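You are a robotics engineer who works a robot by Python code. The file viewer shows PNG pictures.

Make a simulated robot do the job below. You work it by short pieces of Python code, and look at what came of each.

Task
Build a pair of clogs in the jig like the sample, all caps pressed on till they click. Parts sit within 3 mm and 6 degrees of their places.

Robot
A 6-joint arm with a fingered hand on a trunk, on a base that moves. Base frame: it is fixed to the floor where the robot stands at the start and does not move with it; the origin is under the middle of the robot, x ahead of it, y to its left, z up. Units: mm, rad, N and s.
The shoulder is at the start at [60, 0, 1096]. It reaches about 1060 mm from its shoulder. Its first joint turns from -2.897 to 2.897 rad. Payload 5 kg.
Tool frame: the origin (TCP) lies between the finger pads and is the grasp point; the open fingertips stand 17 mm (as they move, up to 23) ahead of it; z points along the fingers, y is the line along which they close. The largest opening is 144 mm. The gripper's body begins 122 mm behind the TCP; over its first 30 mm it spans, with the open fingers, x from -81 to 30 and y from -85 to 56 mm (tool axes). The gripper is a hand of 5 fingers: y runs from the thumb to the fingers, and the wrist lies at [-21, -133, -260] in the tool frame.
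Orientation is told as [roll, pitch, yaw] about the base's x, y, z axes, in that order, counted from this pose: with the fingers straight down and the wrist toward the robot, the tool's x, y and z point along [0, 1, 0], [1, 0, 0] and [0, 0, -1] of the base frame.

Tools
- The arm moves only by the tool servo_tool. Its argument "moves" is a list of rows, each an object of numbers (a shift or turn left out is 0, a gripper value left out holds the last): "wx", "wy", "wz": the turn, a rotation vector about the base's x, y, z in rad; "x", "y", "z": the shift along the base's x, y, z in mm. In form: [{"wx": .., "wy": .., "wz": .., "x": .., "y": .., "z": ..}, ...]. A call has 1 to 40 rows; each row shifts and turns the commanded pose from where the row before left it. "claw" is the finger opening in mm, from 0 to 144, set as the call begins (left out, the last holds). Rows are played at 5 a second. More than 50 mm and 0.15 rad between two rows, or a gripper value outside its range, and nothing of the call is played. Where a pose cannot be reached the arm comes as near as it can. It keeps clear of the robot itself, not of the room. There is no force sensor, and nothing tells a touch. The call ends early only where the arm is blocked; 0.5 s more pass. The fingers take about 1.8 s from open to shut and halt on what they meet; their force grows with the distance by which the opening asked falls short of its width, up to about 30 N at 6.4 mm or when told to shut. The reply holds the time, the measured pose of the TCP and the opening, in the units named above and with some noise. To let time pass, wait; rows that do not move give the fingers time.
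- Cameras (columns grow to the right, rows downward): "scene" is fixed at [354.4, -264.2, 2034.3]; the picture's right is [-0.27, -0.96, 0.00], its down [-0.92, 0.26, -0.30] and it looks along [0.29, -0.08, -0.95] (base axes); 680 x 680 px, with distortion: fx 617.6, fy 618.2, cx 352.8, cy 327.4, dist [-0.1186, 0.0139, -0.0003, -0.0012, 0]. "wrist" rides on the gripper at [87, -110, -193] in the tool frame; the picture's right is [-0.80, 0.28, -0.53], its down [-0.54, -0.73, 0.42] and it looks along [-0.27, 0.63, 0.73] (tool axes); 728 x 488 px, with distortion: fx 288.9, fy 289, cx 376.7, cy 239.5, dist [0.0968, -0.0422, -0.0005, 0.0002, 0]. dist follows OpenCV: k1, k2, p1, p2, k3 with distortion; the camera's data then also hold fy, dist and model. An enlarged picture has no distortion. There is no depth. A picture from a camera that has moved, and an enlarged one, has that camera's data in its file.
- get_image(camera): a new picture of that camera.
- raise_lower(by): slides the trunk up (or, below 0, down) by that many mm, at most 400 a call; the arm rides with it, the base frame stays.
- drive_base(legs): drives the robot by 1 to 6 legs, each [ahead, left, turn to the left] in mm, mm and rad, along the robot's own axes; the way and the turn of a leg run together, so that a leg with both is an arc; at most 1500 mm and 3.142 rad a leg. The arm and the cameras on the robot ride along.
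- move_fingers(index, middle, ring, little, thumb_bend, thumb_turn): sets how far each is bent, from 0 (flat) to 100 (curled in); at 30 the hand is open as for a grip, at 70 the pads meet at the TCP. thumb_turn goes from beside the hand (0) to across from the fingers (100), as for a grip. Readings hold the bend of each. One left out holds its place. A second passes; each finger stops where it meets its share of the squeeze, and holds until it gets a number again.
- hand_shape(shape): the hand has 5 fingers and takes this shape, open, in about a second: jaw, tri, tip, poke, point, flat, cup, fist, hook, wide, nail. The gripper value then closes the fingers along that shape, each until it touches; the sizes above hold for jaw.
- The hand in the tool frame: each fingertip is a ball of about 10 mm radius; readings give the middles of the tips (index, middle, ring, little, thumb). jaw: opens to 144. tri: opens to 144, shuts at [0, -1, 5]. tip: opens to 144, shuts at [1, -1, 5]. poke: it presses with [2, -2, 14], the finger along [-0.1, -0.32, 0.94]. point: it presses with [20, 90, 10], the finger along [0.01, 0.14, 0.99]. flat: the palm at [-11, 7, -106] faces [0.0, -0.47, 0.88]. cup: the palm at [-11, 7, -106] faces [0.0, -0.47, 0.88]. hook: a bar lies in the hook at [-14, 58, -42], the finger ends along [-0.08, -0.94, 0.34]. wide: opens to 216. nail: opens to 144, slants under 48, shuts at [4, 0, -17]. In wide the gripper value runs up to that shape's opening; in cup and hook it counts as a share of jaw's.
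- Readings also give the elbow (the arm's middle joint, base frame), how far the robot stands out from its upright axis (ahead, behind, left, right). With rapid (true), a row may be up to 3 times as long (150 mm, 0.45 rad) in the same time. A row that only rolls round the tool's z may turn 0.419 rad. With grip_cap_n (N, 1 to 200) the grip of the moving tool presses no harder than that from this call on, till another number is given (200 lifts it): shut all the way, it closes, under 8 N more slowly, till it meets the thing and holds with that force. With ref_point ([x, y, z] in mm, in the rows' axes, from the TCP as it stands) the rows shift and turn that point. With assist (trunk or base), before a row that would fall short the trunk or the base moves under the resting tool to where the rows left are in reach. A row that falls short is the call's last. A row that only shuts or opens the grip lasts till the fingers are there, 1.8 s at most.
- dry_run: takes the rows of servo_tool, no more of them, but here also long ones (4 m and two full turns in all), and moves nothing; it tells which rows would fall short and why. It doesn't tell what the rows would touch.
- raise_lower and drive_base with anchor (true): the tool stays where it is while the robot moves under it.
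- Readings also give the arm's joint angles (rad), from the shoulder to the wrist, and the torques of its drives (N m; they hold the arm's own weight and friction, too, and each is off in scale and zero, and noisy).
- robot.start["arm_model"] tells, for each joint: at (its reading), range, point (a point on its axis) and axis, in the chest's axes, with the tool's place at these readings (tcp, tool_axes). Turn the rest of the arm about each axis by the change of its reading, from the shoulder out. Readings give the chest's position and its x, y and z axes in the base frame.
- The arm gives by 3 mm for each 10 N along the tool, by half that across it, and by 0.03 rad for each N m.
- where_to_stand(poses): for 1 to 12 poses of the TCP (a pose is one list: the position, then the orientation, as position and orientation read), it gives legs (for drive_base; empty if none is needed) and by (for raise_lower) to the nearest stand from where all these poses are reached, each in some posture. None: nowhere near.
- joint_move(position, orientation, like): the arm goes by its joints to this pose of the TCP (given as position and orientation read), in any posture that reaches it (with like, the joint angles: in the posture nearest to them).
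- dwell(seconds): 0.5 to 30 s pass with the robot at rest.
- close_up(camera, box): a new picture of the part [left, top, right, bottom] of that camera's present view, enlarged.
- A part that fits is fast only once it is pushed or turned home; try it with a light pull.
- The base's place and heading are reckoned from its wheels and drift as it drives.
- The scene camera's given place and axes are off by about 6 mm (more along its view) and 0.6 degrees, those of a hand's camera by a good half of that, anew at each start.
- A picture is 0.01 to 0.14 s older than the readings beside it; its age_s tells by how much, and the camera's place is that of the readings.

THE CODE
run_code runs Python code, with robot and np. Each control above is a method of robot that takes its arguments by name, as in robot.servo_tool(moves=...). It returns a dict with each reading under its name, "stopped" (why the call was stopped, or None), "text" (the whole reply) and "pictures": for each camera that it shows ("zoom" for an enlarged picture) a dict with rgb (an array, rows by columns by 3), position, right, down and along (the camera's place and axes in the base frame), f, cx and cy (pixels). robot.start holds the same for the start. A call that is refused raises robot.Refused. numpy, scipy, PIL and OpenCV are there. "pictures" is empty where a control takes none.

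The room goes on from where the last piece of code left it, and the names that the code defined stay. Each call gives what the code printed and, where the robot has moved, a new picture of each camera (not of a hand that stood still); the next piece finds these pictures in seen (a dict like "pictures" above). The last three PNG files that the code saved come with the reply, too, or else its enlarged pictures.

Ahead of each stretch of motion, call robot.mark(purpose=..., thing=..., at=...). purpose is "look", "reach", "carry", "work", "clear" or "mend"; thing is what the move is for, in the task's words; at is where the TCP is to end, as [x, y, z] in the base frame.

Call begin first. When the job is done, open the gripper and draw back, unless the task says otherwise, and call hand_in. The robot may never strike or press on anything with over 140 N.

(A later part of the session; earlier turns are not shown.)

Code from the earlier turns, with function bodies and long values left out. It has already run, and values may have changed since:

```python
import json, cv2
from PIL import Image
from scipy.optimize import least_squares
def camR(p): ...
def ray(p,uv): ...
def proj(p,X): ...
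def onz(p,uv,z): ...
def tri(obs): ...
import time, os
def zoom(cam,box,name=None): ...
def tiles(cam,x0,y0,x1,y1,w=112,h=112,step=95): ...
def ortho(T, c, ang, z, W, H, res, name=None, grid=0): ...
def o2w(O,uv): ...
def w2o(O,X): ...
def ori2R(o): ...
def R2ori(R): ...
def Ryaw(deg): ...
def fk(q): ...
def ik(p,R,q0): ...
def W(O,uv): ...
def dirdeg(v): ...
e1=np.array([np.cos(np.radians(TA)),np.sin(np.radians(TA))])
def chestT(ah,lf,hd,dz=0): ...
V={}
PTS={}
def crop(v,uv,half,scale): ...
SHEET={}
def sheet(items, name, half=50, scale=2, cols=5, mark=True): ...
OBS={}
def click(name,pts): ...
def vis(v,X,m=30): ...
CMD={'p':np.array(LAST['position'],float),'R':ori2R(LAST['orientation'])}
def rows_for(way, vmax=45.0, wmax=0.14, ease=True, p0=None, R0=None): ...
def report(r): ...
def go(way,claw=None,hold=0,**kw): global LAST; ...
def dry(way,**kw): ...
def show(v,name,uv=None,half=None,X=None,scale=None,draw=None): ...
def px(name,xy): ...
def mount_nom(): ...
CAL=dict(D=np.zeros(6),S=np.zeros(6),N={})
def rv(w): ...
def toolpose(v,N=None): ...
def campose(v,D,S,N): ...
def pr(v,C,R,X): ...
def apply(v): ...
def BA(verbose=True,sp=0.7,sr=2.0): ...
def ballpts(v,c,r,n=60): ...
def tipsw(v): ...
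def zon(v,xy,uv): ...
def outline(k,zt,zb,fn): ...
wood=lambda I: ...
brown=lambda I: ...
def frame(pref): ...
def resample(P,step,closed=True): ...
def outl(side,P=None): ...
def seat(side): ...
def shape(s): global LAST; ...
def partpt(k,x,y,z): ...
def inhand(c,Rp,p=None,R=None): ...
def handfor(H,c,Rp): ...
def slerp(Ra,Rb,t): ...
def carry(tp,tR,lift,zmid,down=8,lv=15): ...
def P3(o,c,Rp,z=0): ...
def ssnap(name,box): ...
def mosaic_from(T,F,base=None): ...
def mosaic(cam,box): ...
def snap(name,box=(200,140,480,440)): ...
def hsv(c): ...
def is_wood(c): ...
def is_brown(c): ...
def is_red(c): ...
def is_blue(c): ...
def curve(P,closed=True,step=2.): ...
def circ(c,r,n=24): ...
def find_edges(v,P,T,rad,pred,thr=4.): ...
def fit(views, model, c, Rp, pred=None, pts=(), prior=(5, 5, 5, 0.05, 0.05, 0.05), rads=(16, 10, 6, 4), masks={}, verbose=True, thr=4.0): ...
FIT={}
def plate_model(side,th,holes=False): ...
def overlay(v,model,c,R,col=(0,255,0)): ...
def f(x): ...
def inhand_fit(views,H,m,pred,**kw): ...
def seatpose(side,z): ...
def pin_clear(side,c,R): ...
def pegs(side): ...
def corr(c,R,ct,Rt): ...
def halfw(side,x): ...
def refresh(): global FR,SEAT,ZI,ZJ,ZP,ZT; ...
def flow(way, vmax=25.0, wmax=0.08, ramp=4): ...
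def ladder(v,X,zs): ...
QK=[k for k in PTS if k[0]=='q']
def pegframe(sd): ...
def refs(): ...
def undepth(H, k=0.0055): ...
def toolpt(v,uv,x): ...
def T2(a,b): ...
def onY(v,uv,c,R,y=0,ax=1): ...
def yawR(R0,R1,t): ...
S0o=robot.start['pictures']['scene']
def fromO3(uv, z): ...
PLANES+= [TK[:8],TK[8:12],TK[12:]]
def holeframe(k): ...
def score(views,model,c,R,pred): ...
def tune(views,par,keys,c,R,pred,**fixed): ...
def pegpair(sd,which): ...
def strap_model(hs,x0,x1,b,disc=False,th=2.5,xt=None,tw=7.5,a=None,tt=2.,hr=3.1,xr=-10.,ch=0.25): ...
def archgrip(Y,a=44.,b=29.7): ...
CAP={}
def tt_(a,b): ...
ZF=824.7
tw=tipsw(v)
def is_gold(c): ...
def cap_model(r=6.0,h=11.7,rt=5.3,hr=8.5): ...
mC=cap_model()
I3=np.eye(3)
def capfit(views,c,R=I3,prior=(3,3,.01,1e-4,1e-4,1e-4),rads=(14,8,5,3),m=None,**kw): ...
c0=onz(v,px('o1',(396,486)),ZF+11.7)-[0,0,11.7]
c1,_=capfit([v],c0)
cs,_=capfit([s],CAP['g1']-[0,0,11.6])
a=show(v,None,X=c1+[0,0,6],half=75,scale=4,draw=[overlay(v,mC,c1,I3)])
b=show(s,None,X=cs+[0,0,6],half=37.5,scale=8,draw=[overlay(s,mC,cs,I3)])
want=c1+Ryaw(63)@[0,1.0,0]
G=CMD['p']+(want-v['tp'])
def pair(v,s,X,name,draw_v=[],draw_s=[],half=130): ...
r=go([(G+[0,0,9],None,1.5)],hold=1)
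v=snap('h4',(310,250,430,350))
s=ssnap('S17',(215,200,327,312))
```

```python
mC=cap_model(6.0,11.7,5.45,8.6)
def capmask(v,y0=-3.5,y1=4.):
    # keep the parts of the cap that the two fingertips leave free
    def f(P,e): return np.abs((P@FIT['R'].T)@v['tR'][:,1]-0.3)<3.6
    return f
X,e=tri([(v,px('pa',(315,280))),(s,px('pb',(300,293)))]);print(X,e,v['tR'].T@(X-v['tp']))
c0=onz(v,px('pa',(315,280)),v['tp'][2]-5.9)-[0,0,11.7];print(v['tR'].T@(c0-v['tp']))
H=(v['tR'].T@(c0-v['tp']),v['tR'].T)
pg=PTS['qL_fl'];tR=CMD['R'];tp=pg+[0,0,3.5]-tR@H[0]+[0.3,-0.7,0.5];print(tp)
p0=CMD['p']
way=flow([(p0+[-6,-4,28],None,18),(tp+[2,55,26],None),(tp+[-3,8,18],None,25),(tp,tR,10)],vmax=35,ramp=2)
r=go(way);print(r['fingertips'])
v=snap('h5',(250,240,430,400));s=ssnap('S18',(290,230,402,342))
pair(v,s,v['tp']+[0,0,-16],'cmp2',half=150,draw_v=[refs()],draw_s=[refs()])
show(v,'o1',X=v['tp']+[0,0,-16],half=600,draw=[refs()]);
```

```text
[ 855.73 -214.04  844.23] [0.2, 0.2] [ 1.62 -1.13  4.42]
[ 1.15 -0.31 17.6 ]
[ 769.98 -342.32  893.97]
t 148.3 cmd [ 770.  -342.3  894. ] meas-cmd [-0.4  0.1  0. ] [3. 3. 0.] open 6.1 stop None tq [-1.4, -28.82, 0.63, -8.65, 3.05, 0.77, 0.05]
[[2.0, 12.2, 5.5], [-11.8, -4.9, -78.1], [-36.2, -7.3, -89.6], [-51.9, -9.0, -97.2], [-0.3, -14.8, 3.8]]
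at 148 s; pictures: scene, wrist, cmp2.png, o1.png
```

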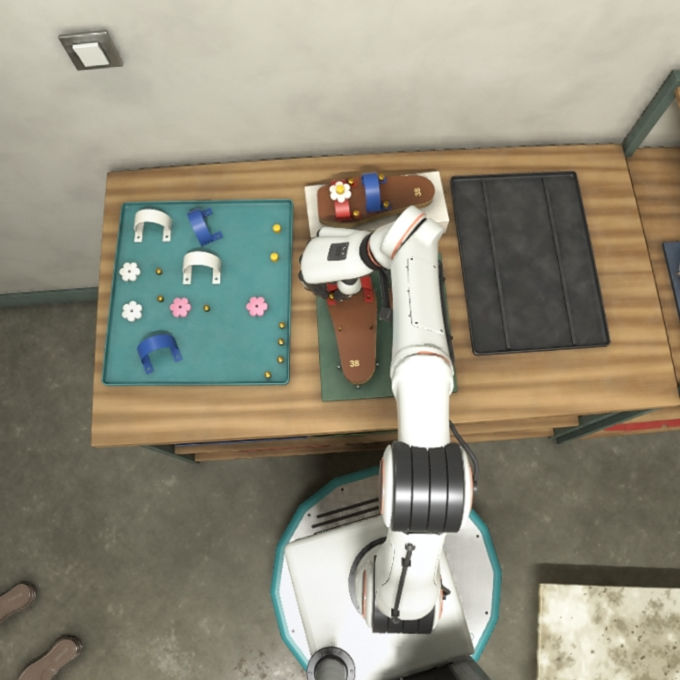

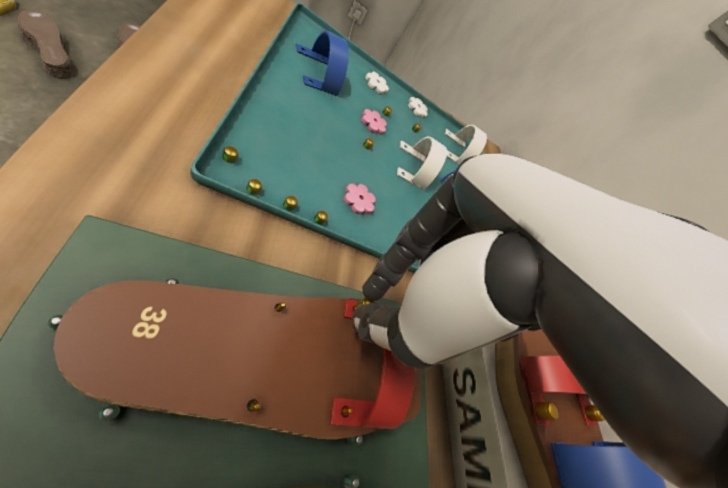

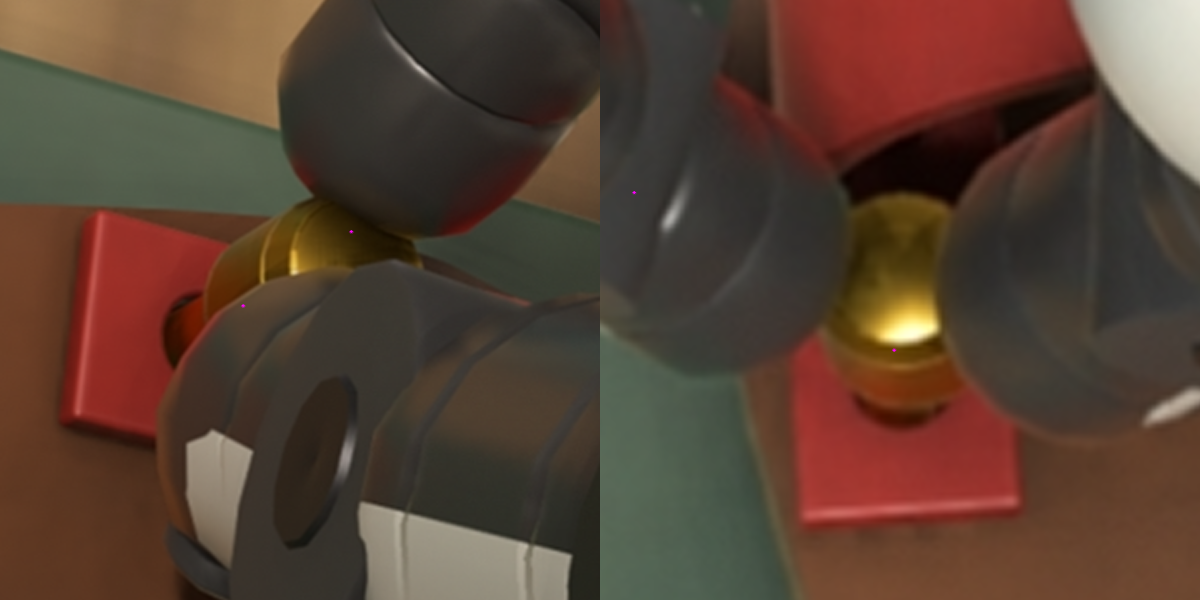

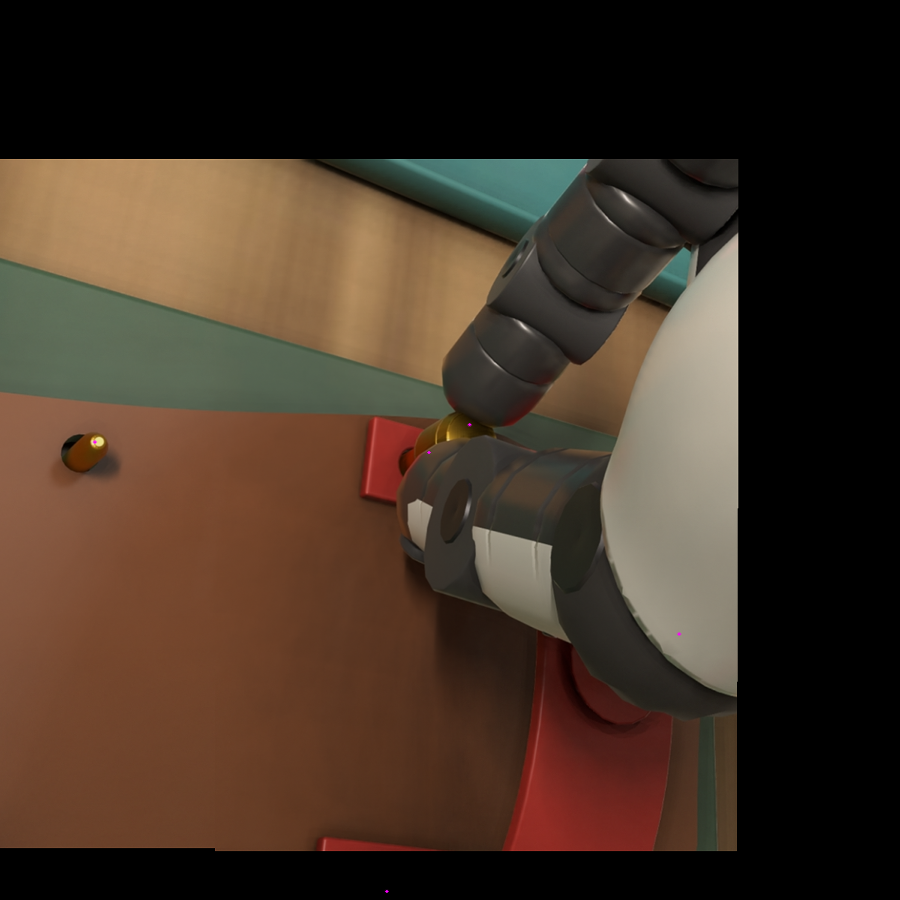

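```python
def held_cap(v,s,zt=5.7,m=None,h=11.7,guess=(1.2,-0.8),wide=3.4):
    m=m or mC
    z=CMD['p'][2]-0.4-zt-h;c0=CMD['p']+CMD['R']@[guess[0],guess[1],0];c0[2]=z
    ty=CMD['R'][:,1]
    mk={s['name']:lambda P,e:(np.abs(P@ty-0.8)<wide)|((P[:,2]<1)&(P@ty>-2))}
    c1,_=capfit([s],c0,masks=mk,m=m,rads=(14,10,6,4))
    return c1
c1=held_cap(v,s)
print('cap - peg',c1-pg,'wrist says',onz(v,px('pa',(356,262)),c1[2]+11.7)-pg)
pair(v,s,c1+[0,0,4],'cmp2',half=110,draw_v=[refs(),overlay(v,mC,c1,I3)],draw_s=[refs(),overlay(s,mC,c1,I3)])
```

```text
fit [ 768.83 -342.45  876.17] rpy [-0. -0.  0.] n [26] inl 0.81 sd [0.15 0.22 0.01] [0.01 0.01 0.01]
cap - peg [ 0.31 -1.07  3.8 ] wrist says [ 0.28 -1.   15.5 ]
at 148 s; pictures: cmp2.png
```

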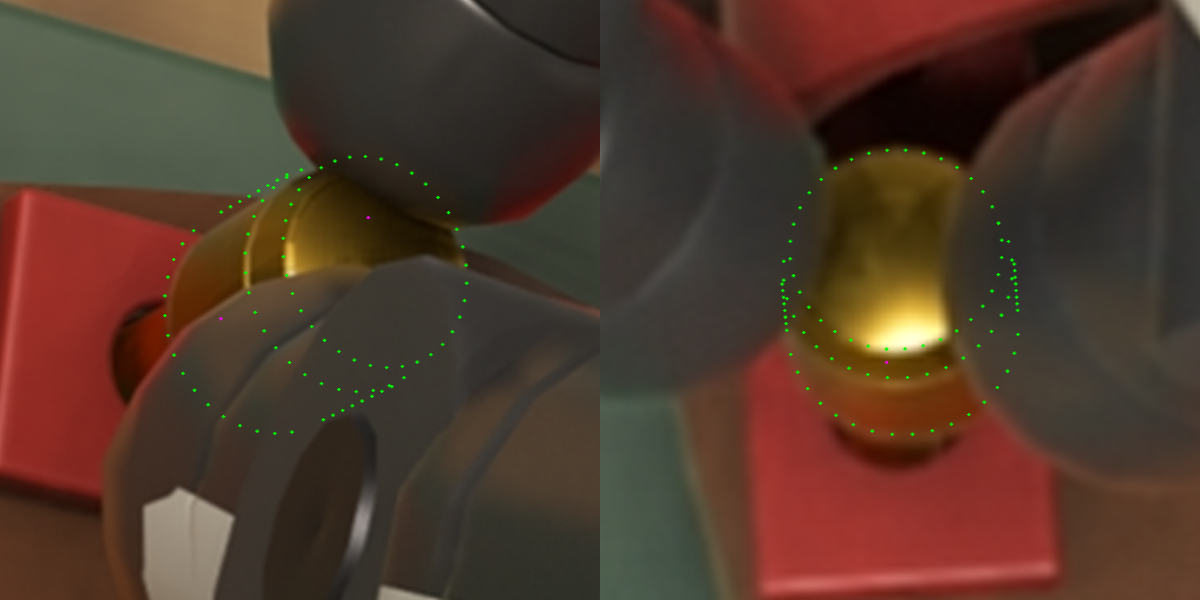

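```python
tp=CMD['p']-(c1-pg)   # cap's rim level with the peg's tip
r=go([(tp+[0,0,2.5],None),(tp+[0,0,-5.5],None,1.6)]);print(r['fingertips'])
v=snap('h6',(310,250,430,350));s=ssnap('S19',(290,230,402,342))
c2=held_cap(v,s)
pair(v,s,c2+[0,0,4],'cmp2',half=110,draw_v=[refs(),overlay(v,mC,c2,I3)],draw_s=[refs(),overlay(s,mC,c2,I3)])
```

```text
t 149.6 cmd [ 769.7 -341.3  884.7] meas-cmd [ 0.4 -0.2  1.3] [3. 3. 0.] open 6.1 stop None tq [-2.38, -28.4, 0.16, -8.29, 3.26, 0.73, 0.1]
[[2.0, 12.2, 5.5], [-11.8, -4.9, -78.1], [-36.2, -7.3, -89.6], [-51.9, -9.0, -97.2], [-0.3, -14.8, 3.8]]
fit [ 768.73 -340.88  866.86] rpy [ 0. -0.  0.] n [26] inl 0.88 sd [0.14 0.22 0.01] [0.01 0.01 0.01]
at 150 s; pictures: scene, wrist, cmp2.png
```

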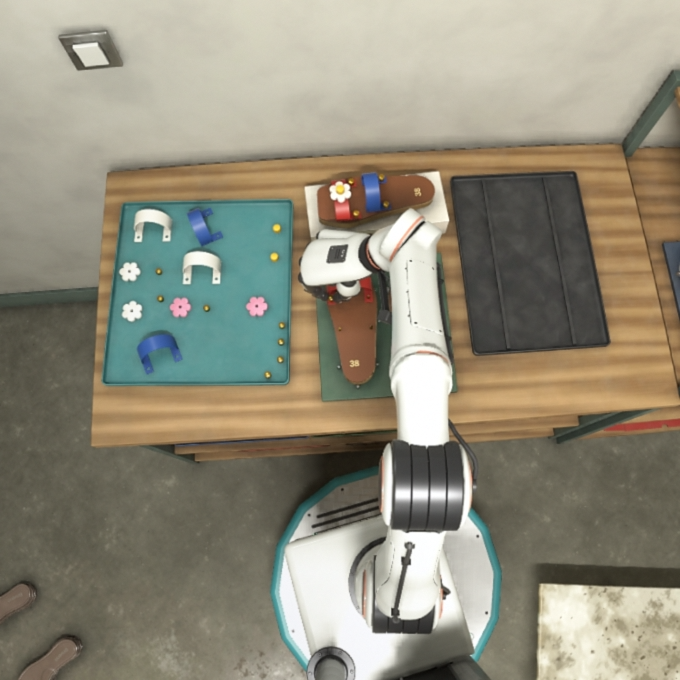

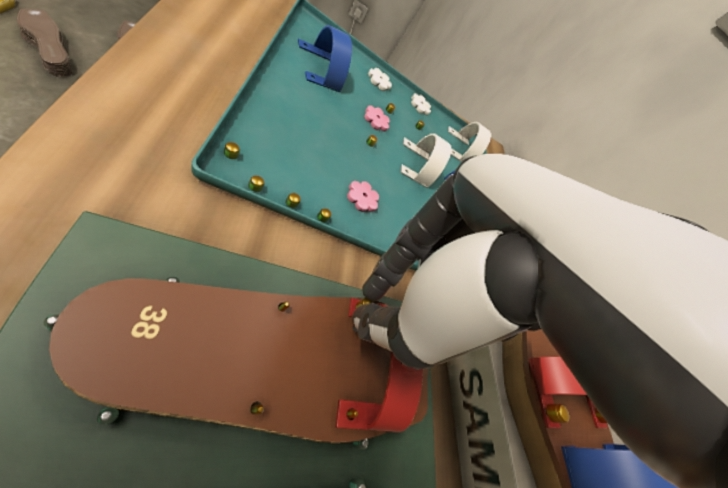

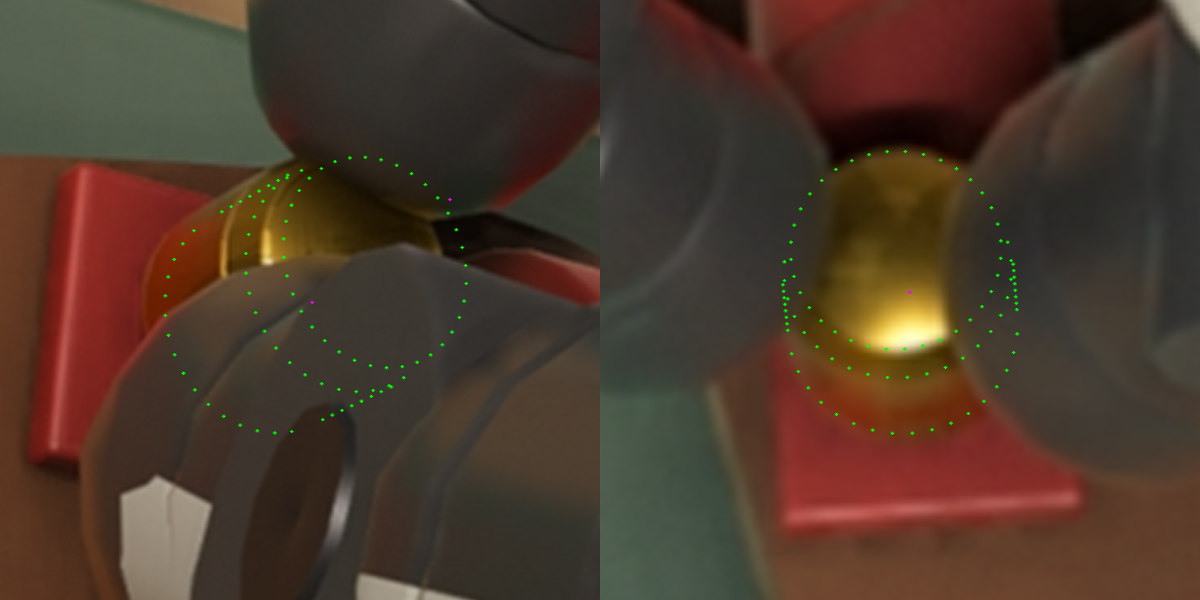

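```python
robot.mark(purpose='work',thing='gold cap',at=(CMD['p']-[0,0,4]).tolist())
z0=CMD['p'].copy()
r=go([(z0+[0,0,-2.5],None,1.3)],grip_cap_n=16,hold=2);print(r['fingertips'])
v=snap('h7',(230,260,430,430))
sheet([('h7',k) for k in ('qL_rl','qL_rr','qL_fr')],'sh2',half=40,scale=2,cols=7)
show(v,'o1',X=pg,half=110,draw=[(np.array([pg+[0,0,z] for z in range(-8,7,2)]),(255,0,255))]);
```

```text
t 150.5 cmd [ 769.7 -341.3  882.2] meas-cmd [-1.   0.8  1.3] [2. 1. 0.] open 6.4 stop None tq [-1.76, -27.55, 0.39, -8.96, 2.58, 0.62, 0.05]
[[2.0, 12.2, 5.5], [-12.2, -5.2, -75.2], [-36.7, -8.5, -84.7], [-51.0, -9.8, -94.5], [-0.3, -14.8, 3.8]]
at 151 s; pictures: scene, wrist, sh2.png, o1.png
```

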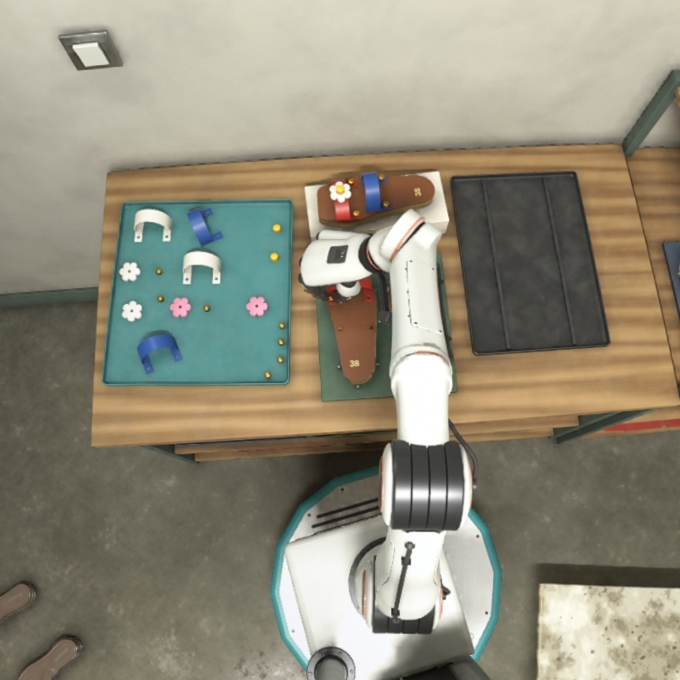

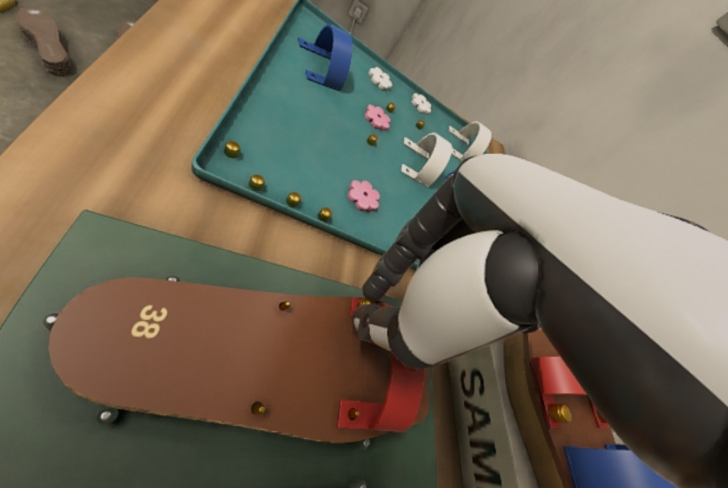

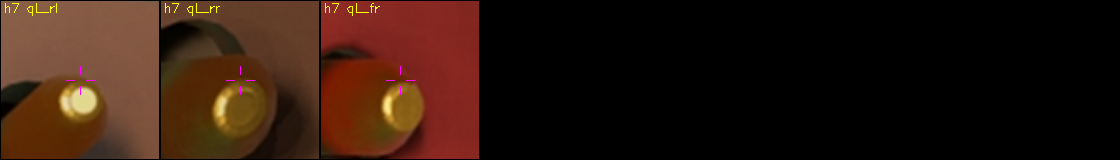

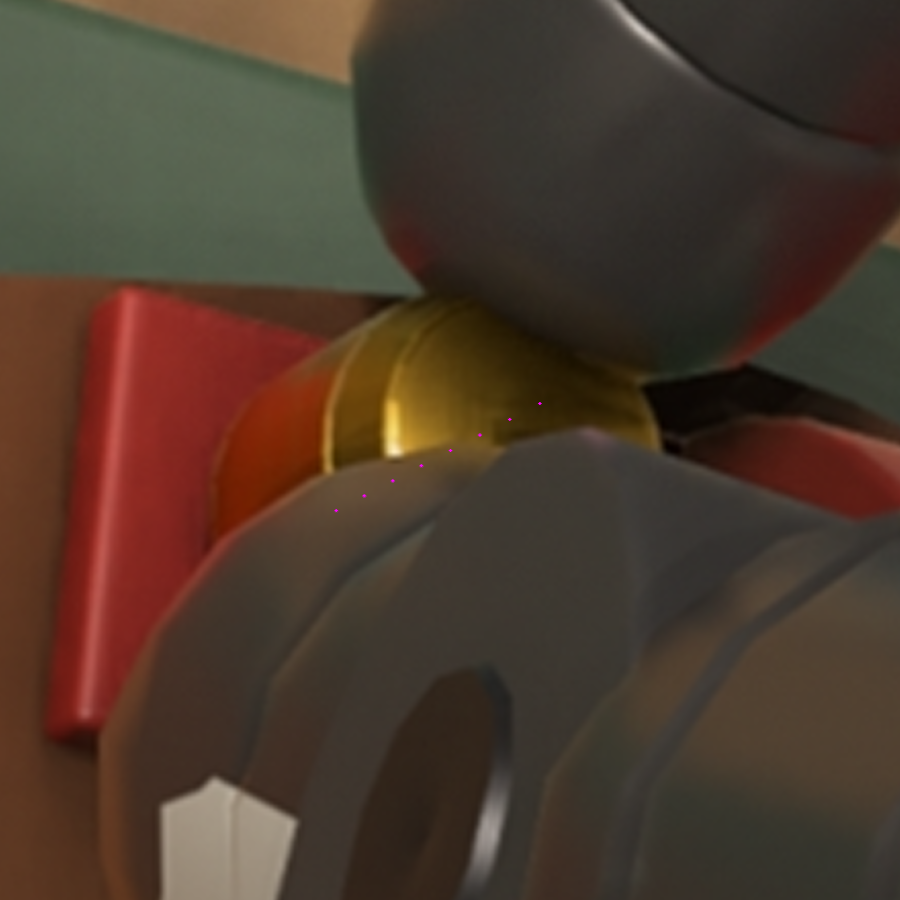

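```python
def refine(v,obs,sp=0.9,sr=2.0):
    def f(N):
        C,R=campose(v,CAL['D'],CAL['S'],N)
        return np.r_[N/[sp,sp,sp,sr,sr,sr],np.concatenate([(pr(v,C,R,X)[0]-uv)/1.0 for X,uv in obs])]
    s=least_squares(f,np.zeros(6));CAL['N'][v['name']]=s.x;apply(v);print('view',v['name'],'true-cmd',(v['tp']-v['cp']).round(2),'res',np.abs(s.fun[6:]).max().round(1))
def sheet_obs(name,pts):
    L,n,cols,scale=SHEET[name];return [(PTS[L[int(y//n)*cols+int(x//n)][1]],px(name,(x,y))) for x,y in pts]
ob=sheet_obs('sh2',[(82,102),(241,110),(404,107)]);top7=px('o1',(524,432))
refine(v,ob);print('cap top',zon(v,pg,top7))
def track(v0,uv,v1,X,half=24,rad=30):
    # find the patch around uv of view v0 again in view v1, near the projection of X
    a=crop(v0,uv,half,1);u=proj(v1,X)[0];b=crop(v1,u,half+rad,1)
    R=cv2.matchTemplate(b,a,cv2.TM_CCOEFF_NORMED);_,sc,_,(x,y)=cv2.minMaxLoc(R)
    if 0<x<R.shape[1]-1 and 0<y<R.shape[0]-1:
        x,y=x+0.5*(R[y,x-1]-R[y,x+1])/(R[y,x-1]-2*R[y,x]+R[y,x+1]),y+0.5*(R[y-1,x]-R[y+1,x])/(R[y-1,x]-2*R[y,x]+R[y+1,x])
    return u+[x-rad,y-rad],sc
r=go([(z0+[0,0,-6.5],None,1.4)],hold=1);print(r['fingertips'])
v=snap('h8',(230,260,430,430))
ob8=[(X,track(V['h7'],uv,v,X,16)[0]) for X,uv in ob];refine(v,ob8)
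show(v,'o1',X=pg,half=110,draw=[(np.array([pg+[0,0,z] for z in range(-8,7,2)]),(255,0,255))]);
```

```text
view h7 true-cmd [-0.42  0.81  0.97] res 0.3
cap top (np.float64(877.4126964967169), np.float64(0.6792875049714007))
t 151.4 cmd [ 769.7 -341.3  878.2] meas-cmd [1.  1.3 3.3] [4. 0. 0.] open 6.6 stop None tq [-1.81, -24.97, -0.49, -7.13, 2.3, 0.24, -0.13]
[[2.0, 12.2, 5.5], [-12.2, -5.2, -75.2], [-36.7, -8.5, -84.7], [-51.0, -9.8, -94.5], [0.9, -15.6, 4.6]]
view h8 true-cmd [-0.22  0.79  2.94] res 0.4
at 151 s; pictures: scene, wrist, o1.png
```

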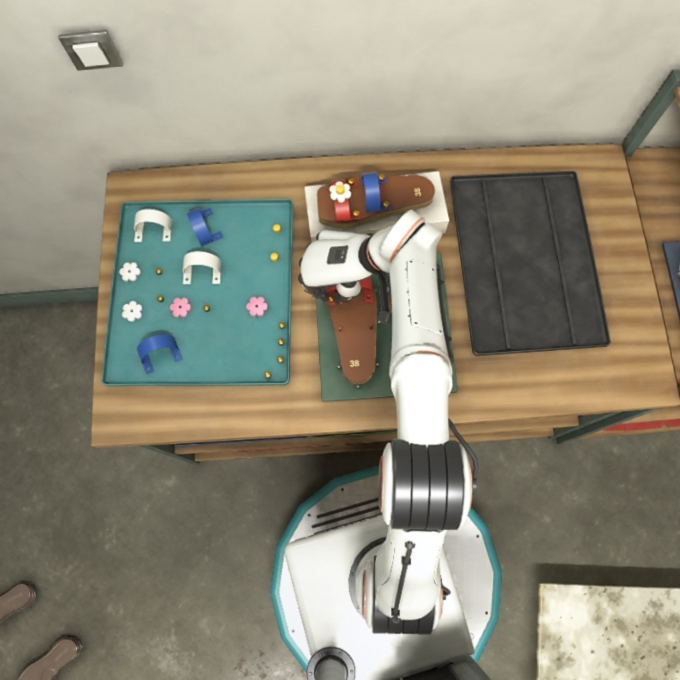

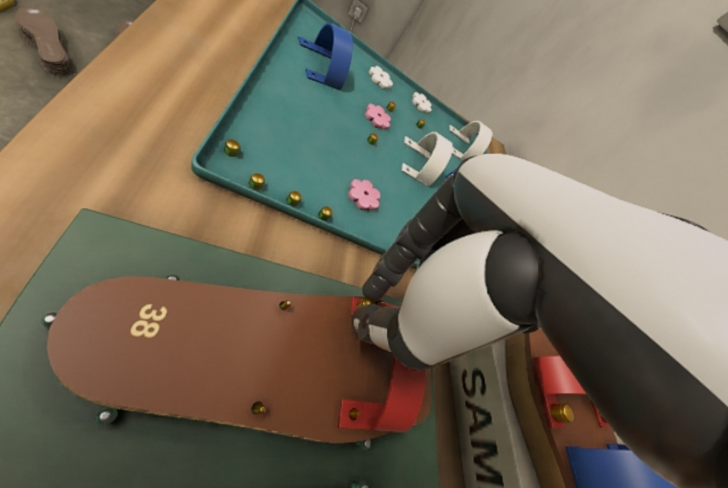

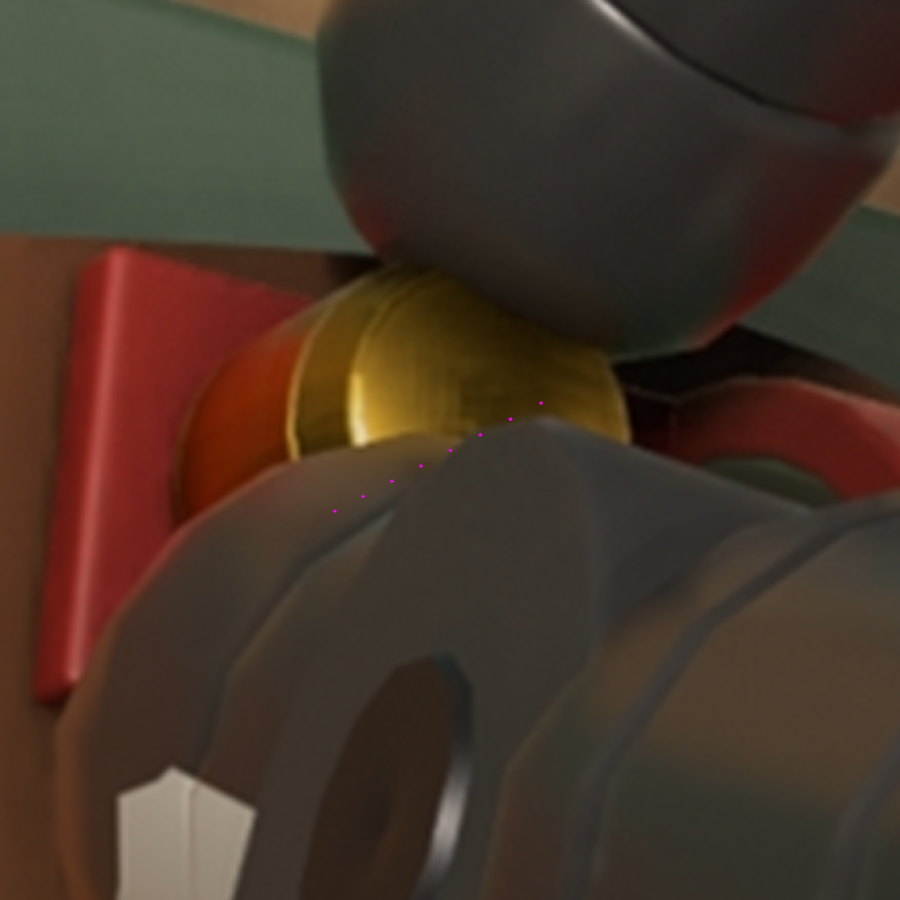

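```python
r=go([(z0+[0,0,-10.5],None,1.4)],grip_cap_n=28,hold=2);print(r['fingertips'])
v=snap('h9',(230,260,430,430))
refine(v,[(X,track(V['h7'],uv,v,X,16)[0]) for X,uv in ob])
lad=[(np.array([pg+[0,0,z] for z in range(-8,7,2)]),(255,0,255))]
a=show(v,None,X=pg,half=110,scale=2.5,draw=lad)
r=go([(z0+[0,0,-3],None,2.5)],grip_cap_n=6)
r=go([(z0+[0,0,1.0],None,1.4)],hold=1);print(r['fingertips'])
v=snap('h10',(230,260,430,430))
refine(v,[(X,track(V['h7'],uv,v,X,16)[0]) for X,uv in ob])
b=show(v,None,X=pg,half=110,scale=2.5,draw=lad);Image.fromarray(np.hstack([a,b])).save('cmp.png')
```

```text
t 152.9 cmd [ 769.7 -341.3  874.2] meas-cmd [0.2 0.2 6.2] [ 3. -0.  0.] open 7.4 stop None tq [-2.75, -22.15, 1.07, -6.38, 1.5, 0.03, -0.21]
[[2.3, 10.6, 6.5], [-11.6, -4.1, -74.4], [-35.1, -8.6, -85.9], [-52.2, -10.2, -94.0], [0.9, -15.6, 4.6]]
view h9 true-cmd [-0.13  0.62  5.98] res 0.3
t 154.0 cmd [ 769.7 -341.3  881.7] meas-cmd [-0.6 -0.   0.9] [2. 1. 0.] open 7.3 stop None tq [-2.45, -27.76, 0.66, -9.19, 2.91, 0.87, 0.17]
t 155.3 cmd [ 769.7 -341.3  885.7] meas-cmd [-0.8  0.6  1.2] [3. 3. 0.] open 6.3 stop None tq [-1.76, -27.95, 0.63, -8.85, 2.54, 0.47, 0.08]
[[2.5, 11.0, 6.3], [-13.0, -3.4, -81.5], [-34.8, -6.8, -91.0], [-51.3, -8.9, -97.5], [0.7, -12.2, 3.1]]
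view h10 true-cmd [-0.14 -0.3   0.25] res 1.2
at 155 s; pictures: scene, wrist, cmp.png
```

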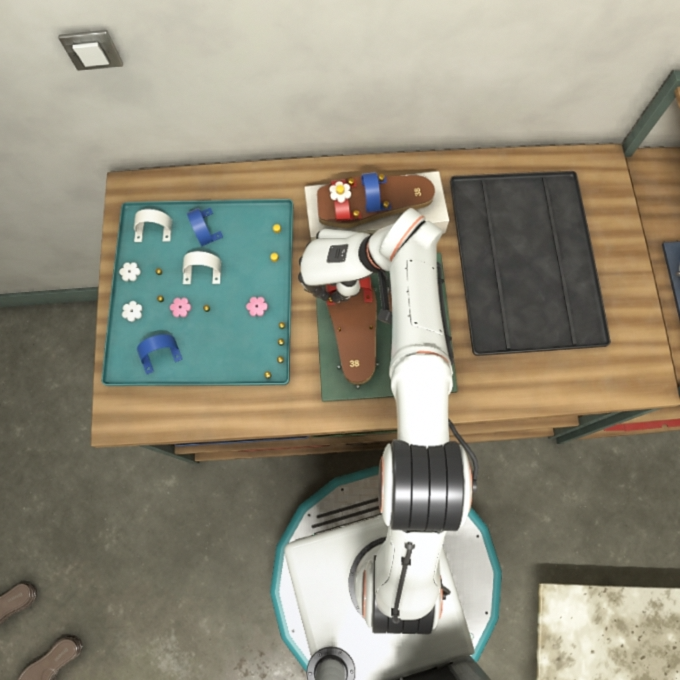

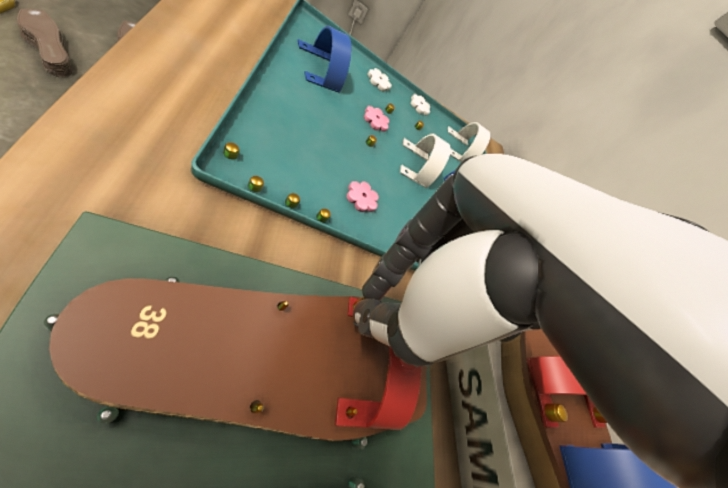

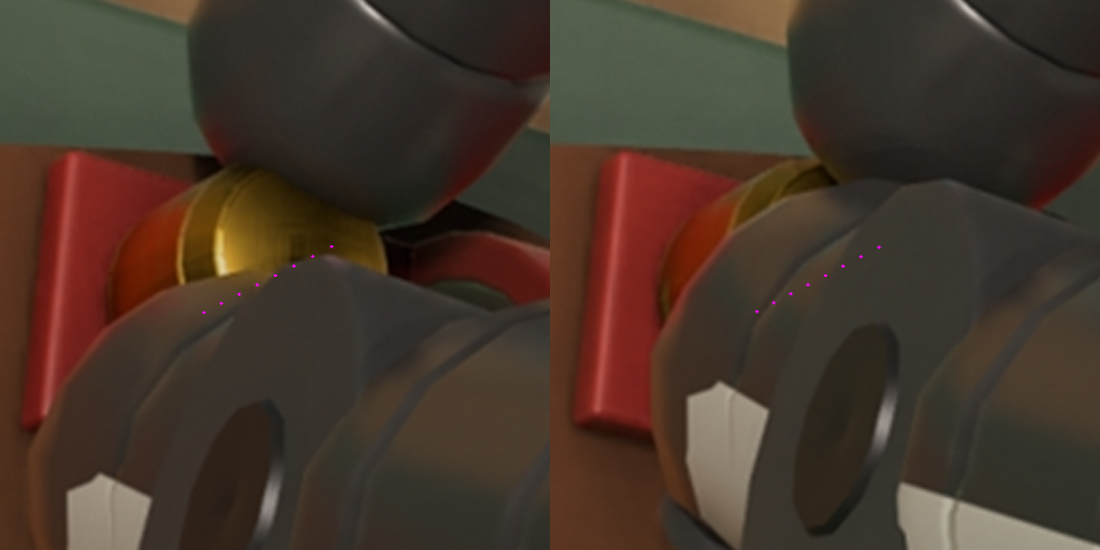

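```python
def leave_and_reach(target,yaw,thing,zmid=935,claw=21,up=None,vmax=45):
    p0,R0=CMD['p'],CMD['R'];gR=Ryaw(yaw)
    robot.mark(purpose='clear',thing=thing[0],at=(p0+[0,0,40]).tolist())
    go([],claw=claw,hold=1)
    G=np.array(target,float);d=G-p0;d[2]=0;d/=np.linalg.norm(d)
    a=p0+[-3,0,0];a[2]=zmid-12;b=p0+(G-p0)*0.25;b[2]=zmid;c=G-25*d;c[2]=min(zmid,G[2]+35)
    way=flow([(a,None,18),(b,yawR(R0,gR,0.2)),(c,yawR(R0,gR,0.95)),(G,gR,20)],vmax=vmax,wmax=0.13,ramp=2)
    go(way[:3])
    robot.mark(purpose='reach',thing=thing[1],at=(G-[0,0,17]).tolist())
    return go(way[3:])
def look_cap(name,k,m=None,h=11.7):
    v=snap(name,(300,250,420,370));X=CAP[k]
    c0=X-[0,0,h];c0[2]=ZF
    c1,_=capfit([v],c0,m=m,rads=(20,14,8,5,3))
    print('cap off',(c1-c0).round(2),'in tool',(v['tR'].T@(c1-v['tp'])).round(2),'view-cmd',(v['tp']-v['cp']).round(2))
    return v,c1
r=leave_and_reach(CAP['g2']*[1,1,0]+[0,0,ZF+35],86.5,('gold cap','second gold cap'),zmid=925)
print(r['fingertips'])
v,c1=look_cap('i1','g2')
show(v,'o1',X=c1+[0,0,10],half=330,draw=[overlay(v,mC,c1,I3)]);
s=ssnap('S20',(315,240,427,352))
cs,_=capfit([s],pg-[0,0,8]);print(cs-pg)
show(s,'o2',X=[760,-380,870],half=200,draw=[refs()]);
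```

```text
t 156.8 cmd [ 769.7 -341.3  885.7] meas-cmd [ 0.4  1.4 -0.6] [3. 3. 0.] open 21.9 stop None tq [-1.93, -29.21, -0.45, -9.71, 2.92, 0.75, 0.11]
t 157.9 cmd [ 773.4 -319.   920.8] meas-cmd [-0.1  0.3 -1.2] [-2.  2. -1.] open 22.5 stop None tq [-0.68, -27.99, -0.38, -9.51, 3.11, 0.72, -0.06]
t 160.1 cmd [831.3 -89.8 859.7] meas-cmd [-0.3  0.5  0.9] [-1.  2. -5.] open 22.5 stop None tq [-0.97, -36.1, 0.06, -8.9, 3.08, 0.72, -0.02]
[[1.0, 19.2, 5.2], [-12.4, -4.7, -67.2], [-35.1, -10.1, -78.5], [-51.9, -11.0, -86.4], [-0.3, -21.6, 3.8]]
fit [831.68 -88.83 824.7 ] rpy [ 0. -0.  0.] n [53] inl 0.94 sd [0.07 0.08 0.01] [0.01 0.01 0.01]
cap off [ 0.35  0.96 -0.  ] in tool [-0.19 -1.12 34.75] view-cmd [ 0.34  2.21 -0.25]
fit [ 769.75 -341.2   864.36] rpy [-0. -0. -0.] n [79] inl 0.57 sd [0.12 0.09 0.01] [0.01 0.01 0.01]
[ 1.23  0.18 -8.  ]
at 160 s; pictures: scene, wrist, o1.png, o2.png
```

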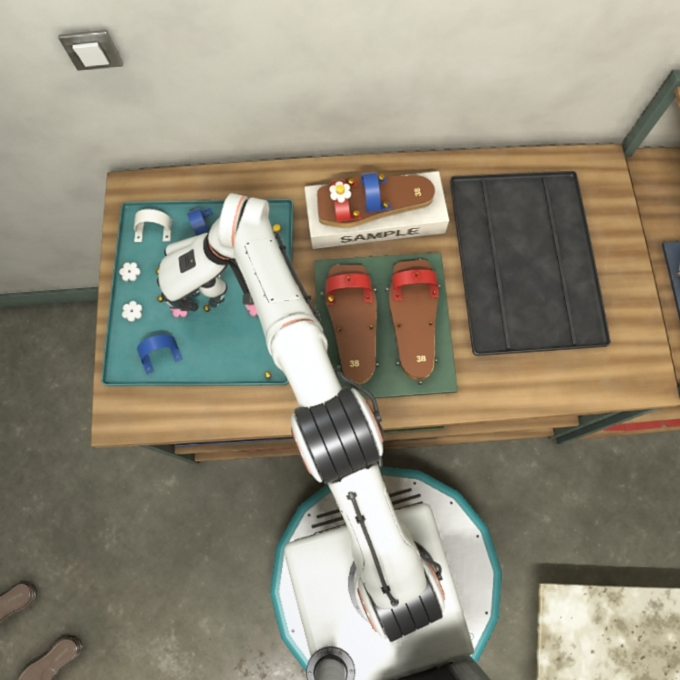

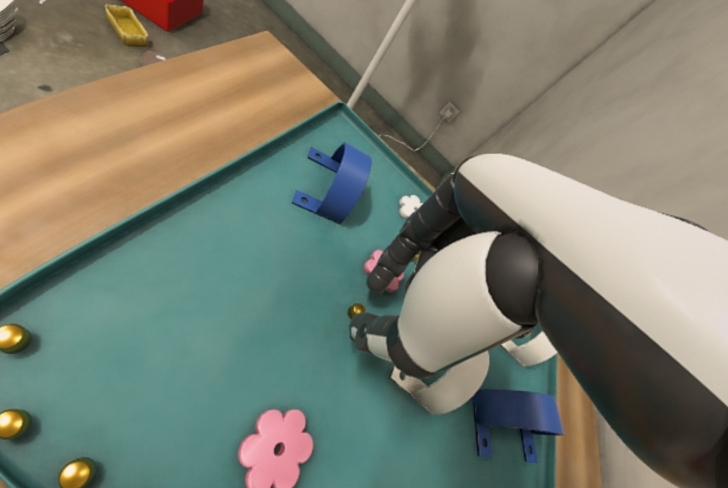

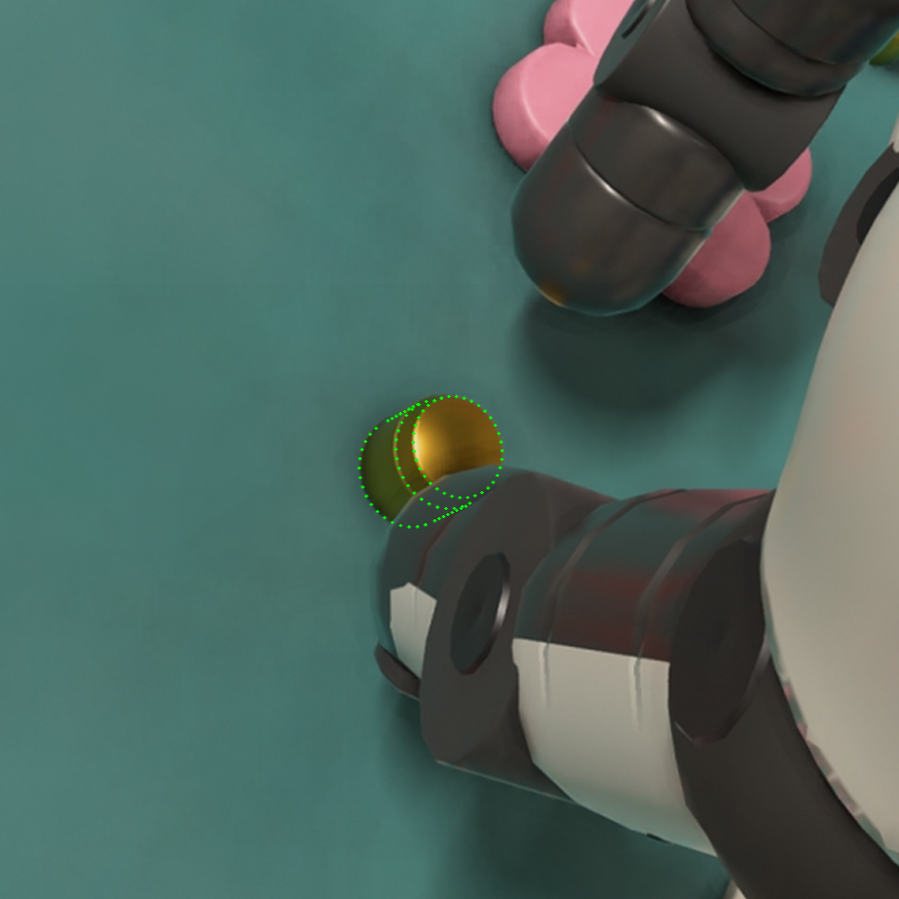

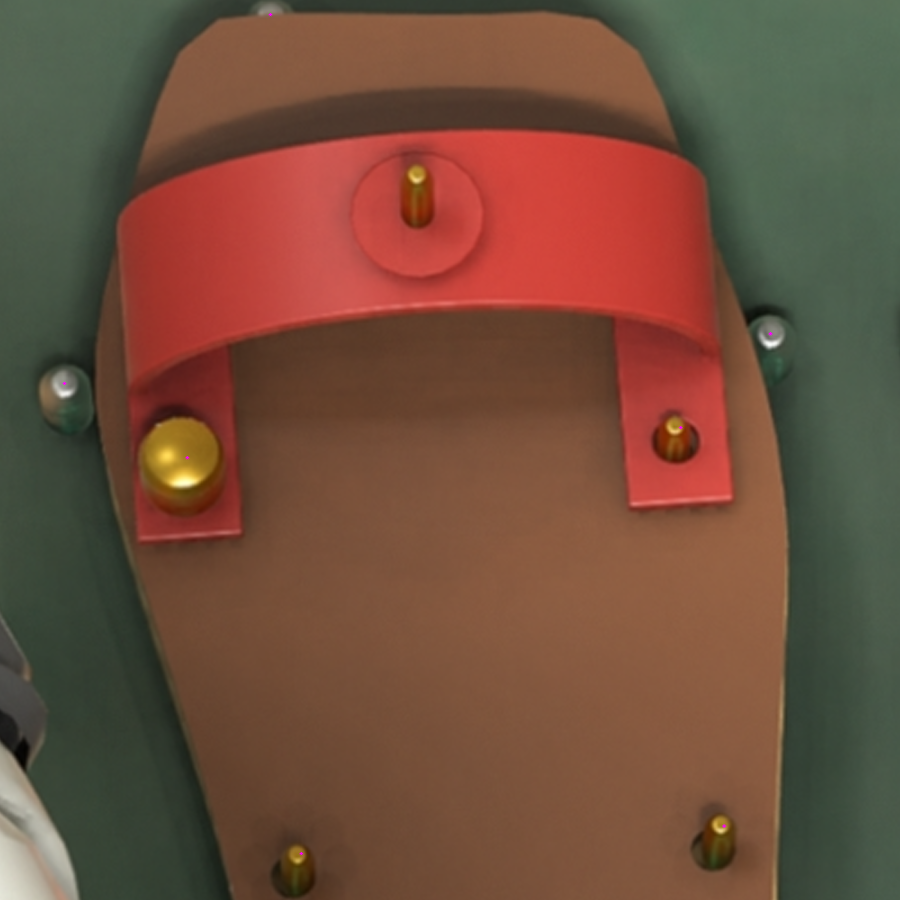

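```python
PEG={k:PTS[k].copy() for k in QK}
def update_pegs(s,keys):
    for k in keys:
        if not vis(s,PEG[k],20): continue
        u,sc=track(V['S7'],OBS[('S7',k)],s,PEG[k],6,7);X=onz(s,u,PEG[k][2]);print(k,'moved',(X-PEG[k])[:2].round(2),'score',round(sc,2))
        if sc>0.6: PEG[k]=X
def refs(): return (np.array([PTS[k] for k in PLANES[0]]+list(PEG.values())),(255,0,255))
update_pegs(s,['qL_fr','qL_rl','qL_rr'])
def pick_cap(v,c1,zc=16.9,ok=(4.5,9.5),force=6,off=(0.9,-0.9)):
    # off: where the cap is to stand in the tool frame
    want=c1-v['tR']@[off[0],off[1],0];G=CMD['p']+(want-v['tp']);G[2]=ZF+zc
    go([(G+[0,0,5],None,8),(G,None,2.5)])
    r=go([],claw=0,grip_cap_n=force,hold=5);print(r['fingertips'])
    assert ok[0]<r['opening']<ok[1]
    return G
def lift_cap(G,thing,at,ok=(4.5,9.5)):
    robot.mark(purpose='carry',thing=thing,at=list(map(float,at)))
    r=go([(G+[0,0,3],None,1.5),(G+[0,0,12],None,4.5)]);print(r['fingertips'])
    assert ok[0]<r['opening']<ok[1]
def carry_cap(pg,yaw,zmid=928,zb=17.5,off=(1.1,-0.5),dz=3.5,vmax=38):
    p0,R0=CMD['p'],CMD['R'];tR=Ryaw(yaw);tp=pg+[0,0,dz+zb+0.4]-tR@[off[0],off[1],0]+[0,-0.4,0]
    d=tp-p0;d[2]=0;L=np.linalg.norm(d);d/=L;heel=-np.r_[e1,0]
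    a=p0+d*12+[0,0,28];b=p0+d*L*0.5;b[2]=zmid;c=tp-d*22+heel*10;c[2]=max(tp[2]+14,zmid-12)
    way=flow([(a,None,18),(b,yawR(R0,tR,0.65)),(c,tR),(tp,tR,12)],vmax=vmax,wmax=0.125,ramp=2)
    r=go(way);print(r['fingertips'],r['joint angles']);return r
def scene_box(X):
    u=proj(S0o,X)[0];return (u[0]-56,u[1]-56,u[0]+56,u[1]+56)
def over_peg(name,pg,**kw):
    v=snap(name,(310,255,430,335));s=ssnap('S'+name,scene_box(pg))
    c1=held_cap(v,s,**kw);print('cap - peg',(c1-pg).round(2))
    m_=kw.get('m',mC)
    pair(v,s,c1+[0,0,4],'cmp2',half=110,draw_v=[refs(),overlay(v,m_,c1,I3)],draw_s=[refs(),overlay(s,m_,c1,I3)])
    return v,s,c1
pg=PEG['qL_fr']
G=pick_cap(v,c1)
lift_cap(G,'second gold cap',pg+[0,0,10])
carry_cap(pg,86.5)
v,s,c1=over_peg('i2',pg)
```

```text
qL_fr moved [0.51 0.73] score 0.77
qL_rl moved [0.03 0.68] score 0.75
qL_rr moved [0.33 0.35] score 0.74
t 161.3 cmd [832.3 -90.2 841.6] meas-cmd [-0.2  2.2 -0.6] [-1.  1. -5.] open 22.7 stop None tq [-0.83, -35.15, 0.78, -8.82, 2.65, 0.62, 0.02]
t 162.8 cmd [832.3 -90.2 841.6] meas-cmd [ 0.   2.  -0.5] [-2.  1. -7.] open 9.0 stop None tq [-1.44, -34.84, -0.07, -8.15, 2.26, 0.63, 0.06]
[[2.0, 13.6, 6.6], [-11.3, -5.7, -74.1], [-36.1, -10.1, -85.2], [-51.3, -9.8, -93.9], [0.4, -13.8, 3.8]]
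t 164.0 cmd [832.3 -90.2 853.6] meas-cmd [1.1 1.2 0.7] [-2.  1. -7.] open 8.9 stop None tq [-1.61, -35.37, 0.05, -9.9, 2.9, 0.81, 0.04]
[[2.0, 13.6, 6.6], [-12.3, -5.2, -77.9], [-34.7, -8.9, -88.6], [-51.3, -9.3, -96.8], [0.4, -13.8, 3.8]]
t 167.3 cmd [ 755.1 -413.3  893.9] meas-cmd [ 0.7  0.2 -0.2] [ 0.  3. -7.] open 7.4 stop None tq [-1.77, -32.52, 0.1, -8.72, 3.01, 1.23, 0.07]
[[2.4, 12.6, 6.5], [-12.1, -3.0, -79.4], [-34.8, -7.6, -88.4], [-51.3, -9.3, -96.8], [1.3, -14.1, 3.4]] [0.407, 0.511, 0.0, 1.454, 0.075, 1.738, -2.601]
fit [ 754.12 -412.23  876.06] rpy [ 0. -0.  0.] n [26] inl 0.96 sd [0.11 0.22 0.01] [0.01 0.01 0.01]
cap - peg [0.1  1.14 3.6 ]
at 167 s; pictures: scene, wrist, cmp2.png
```

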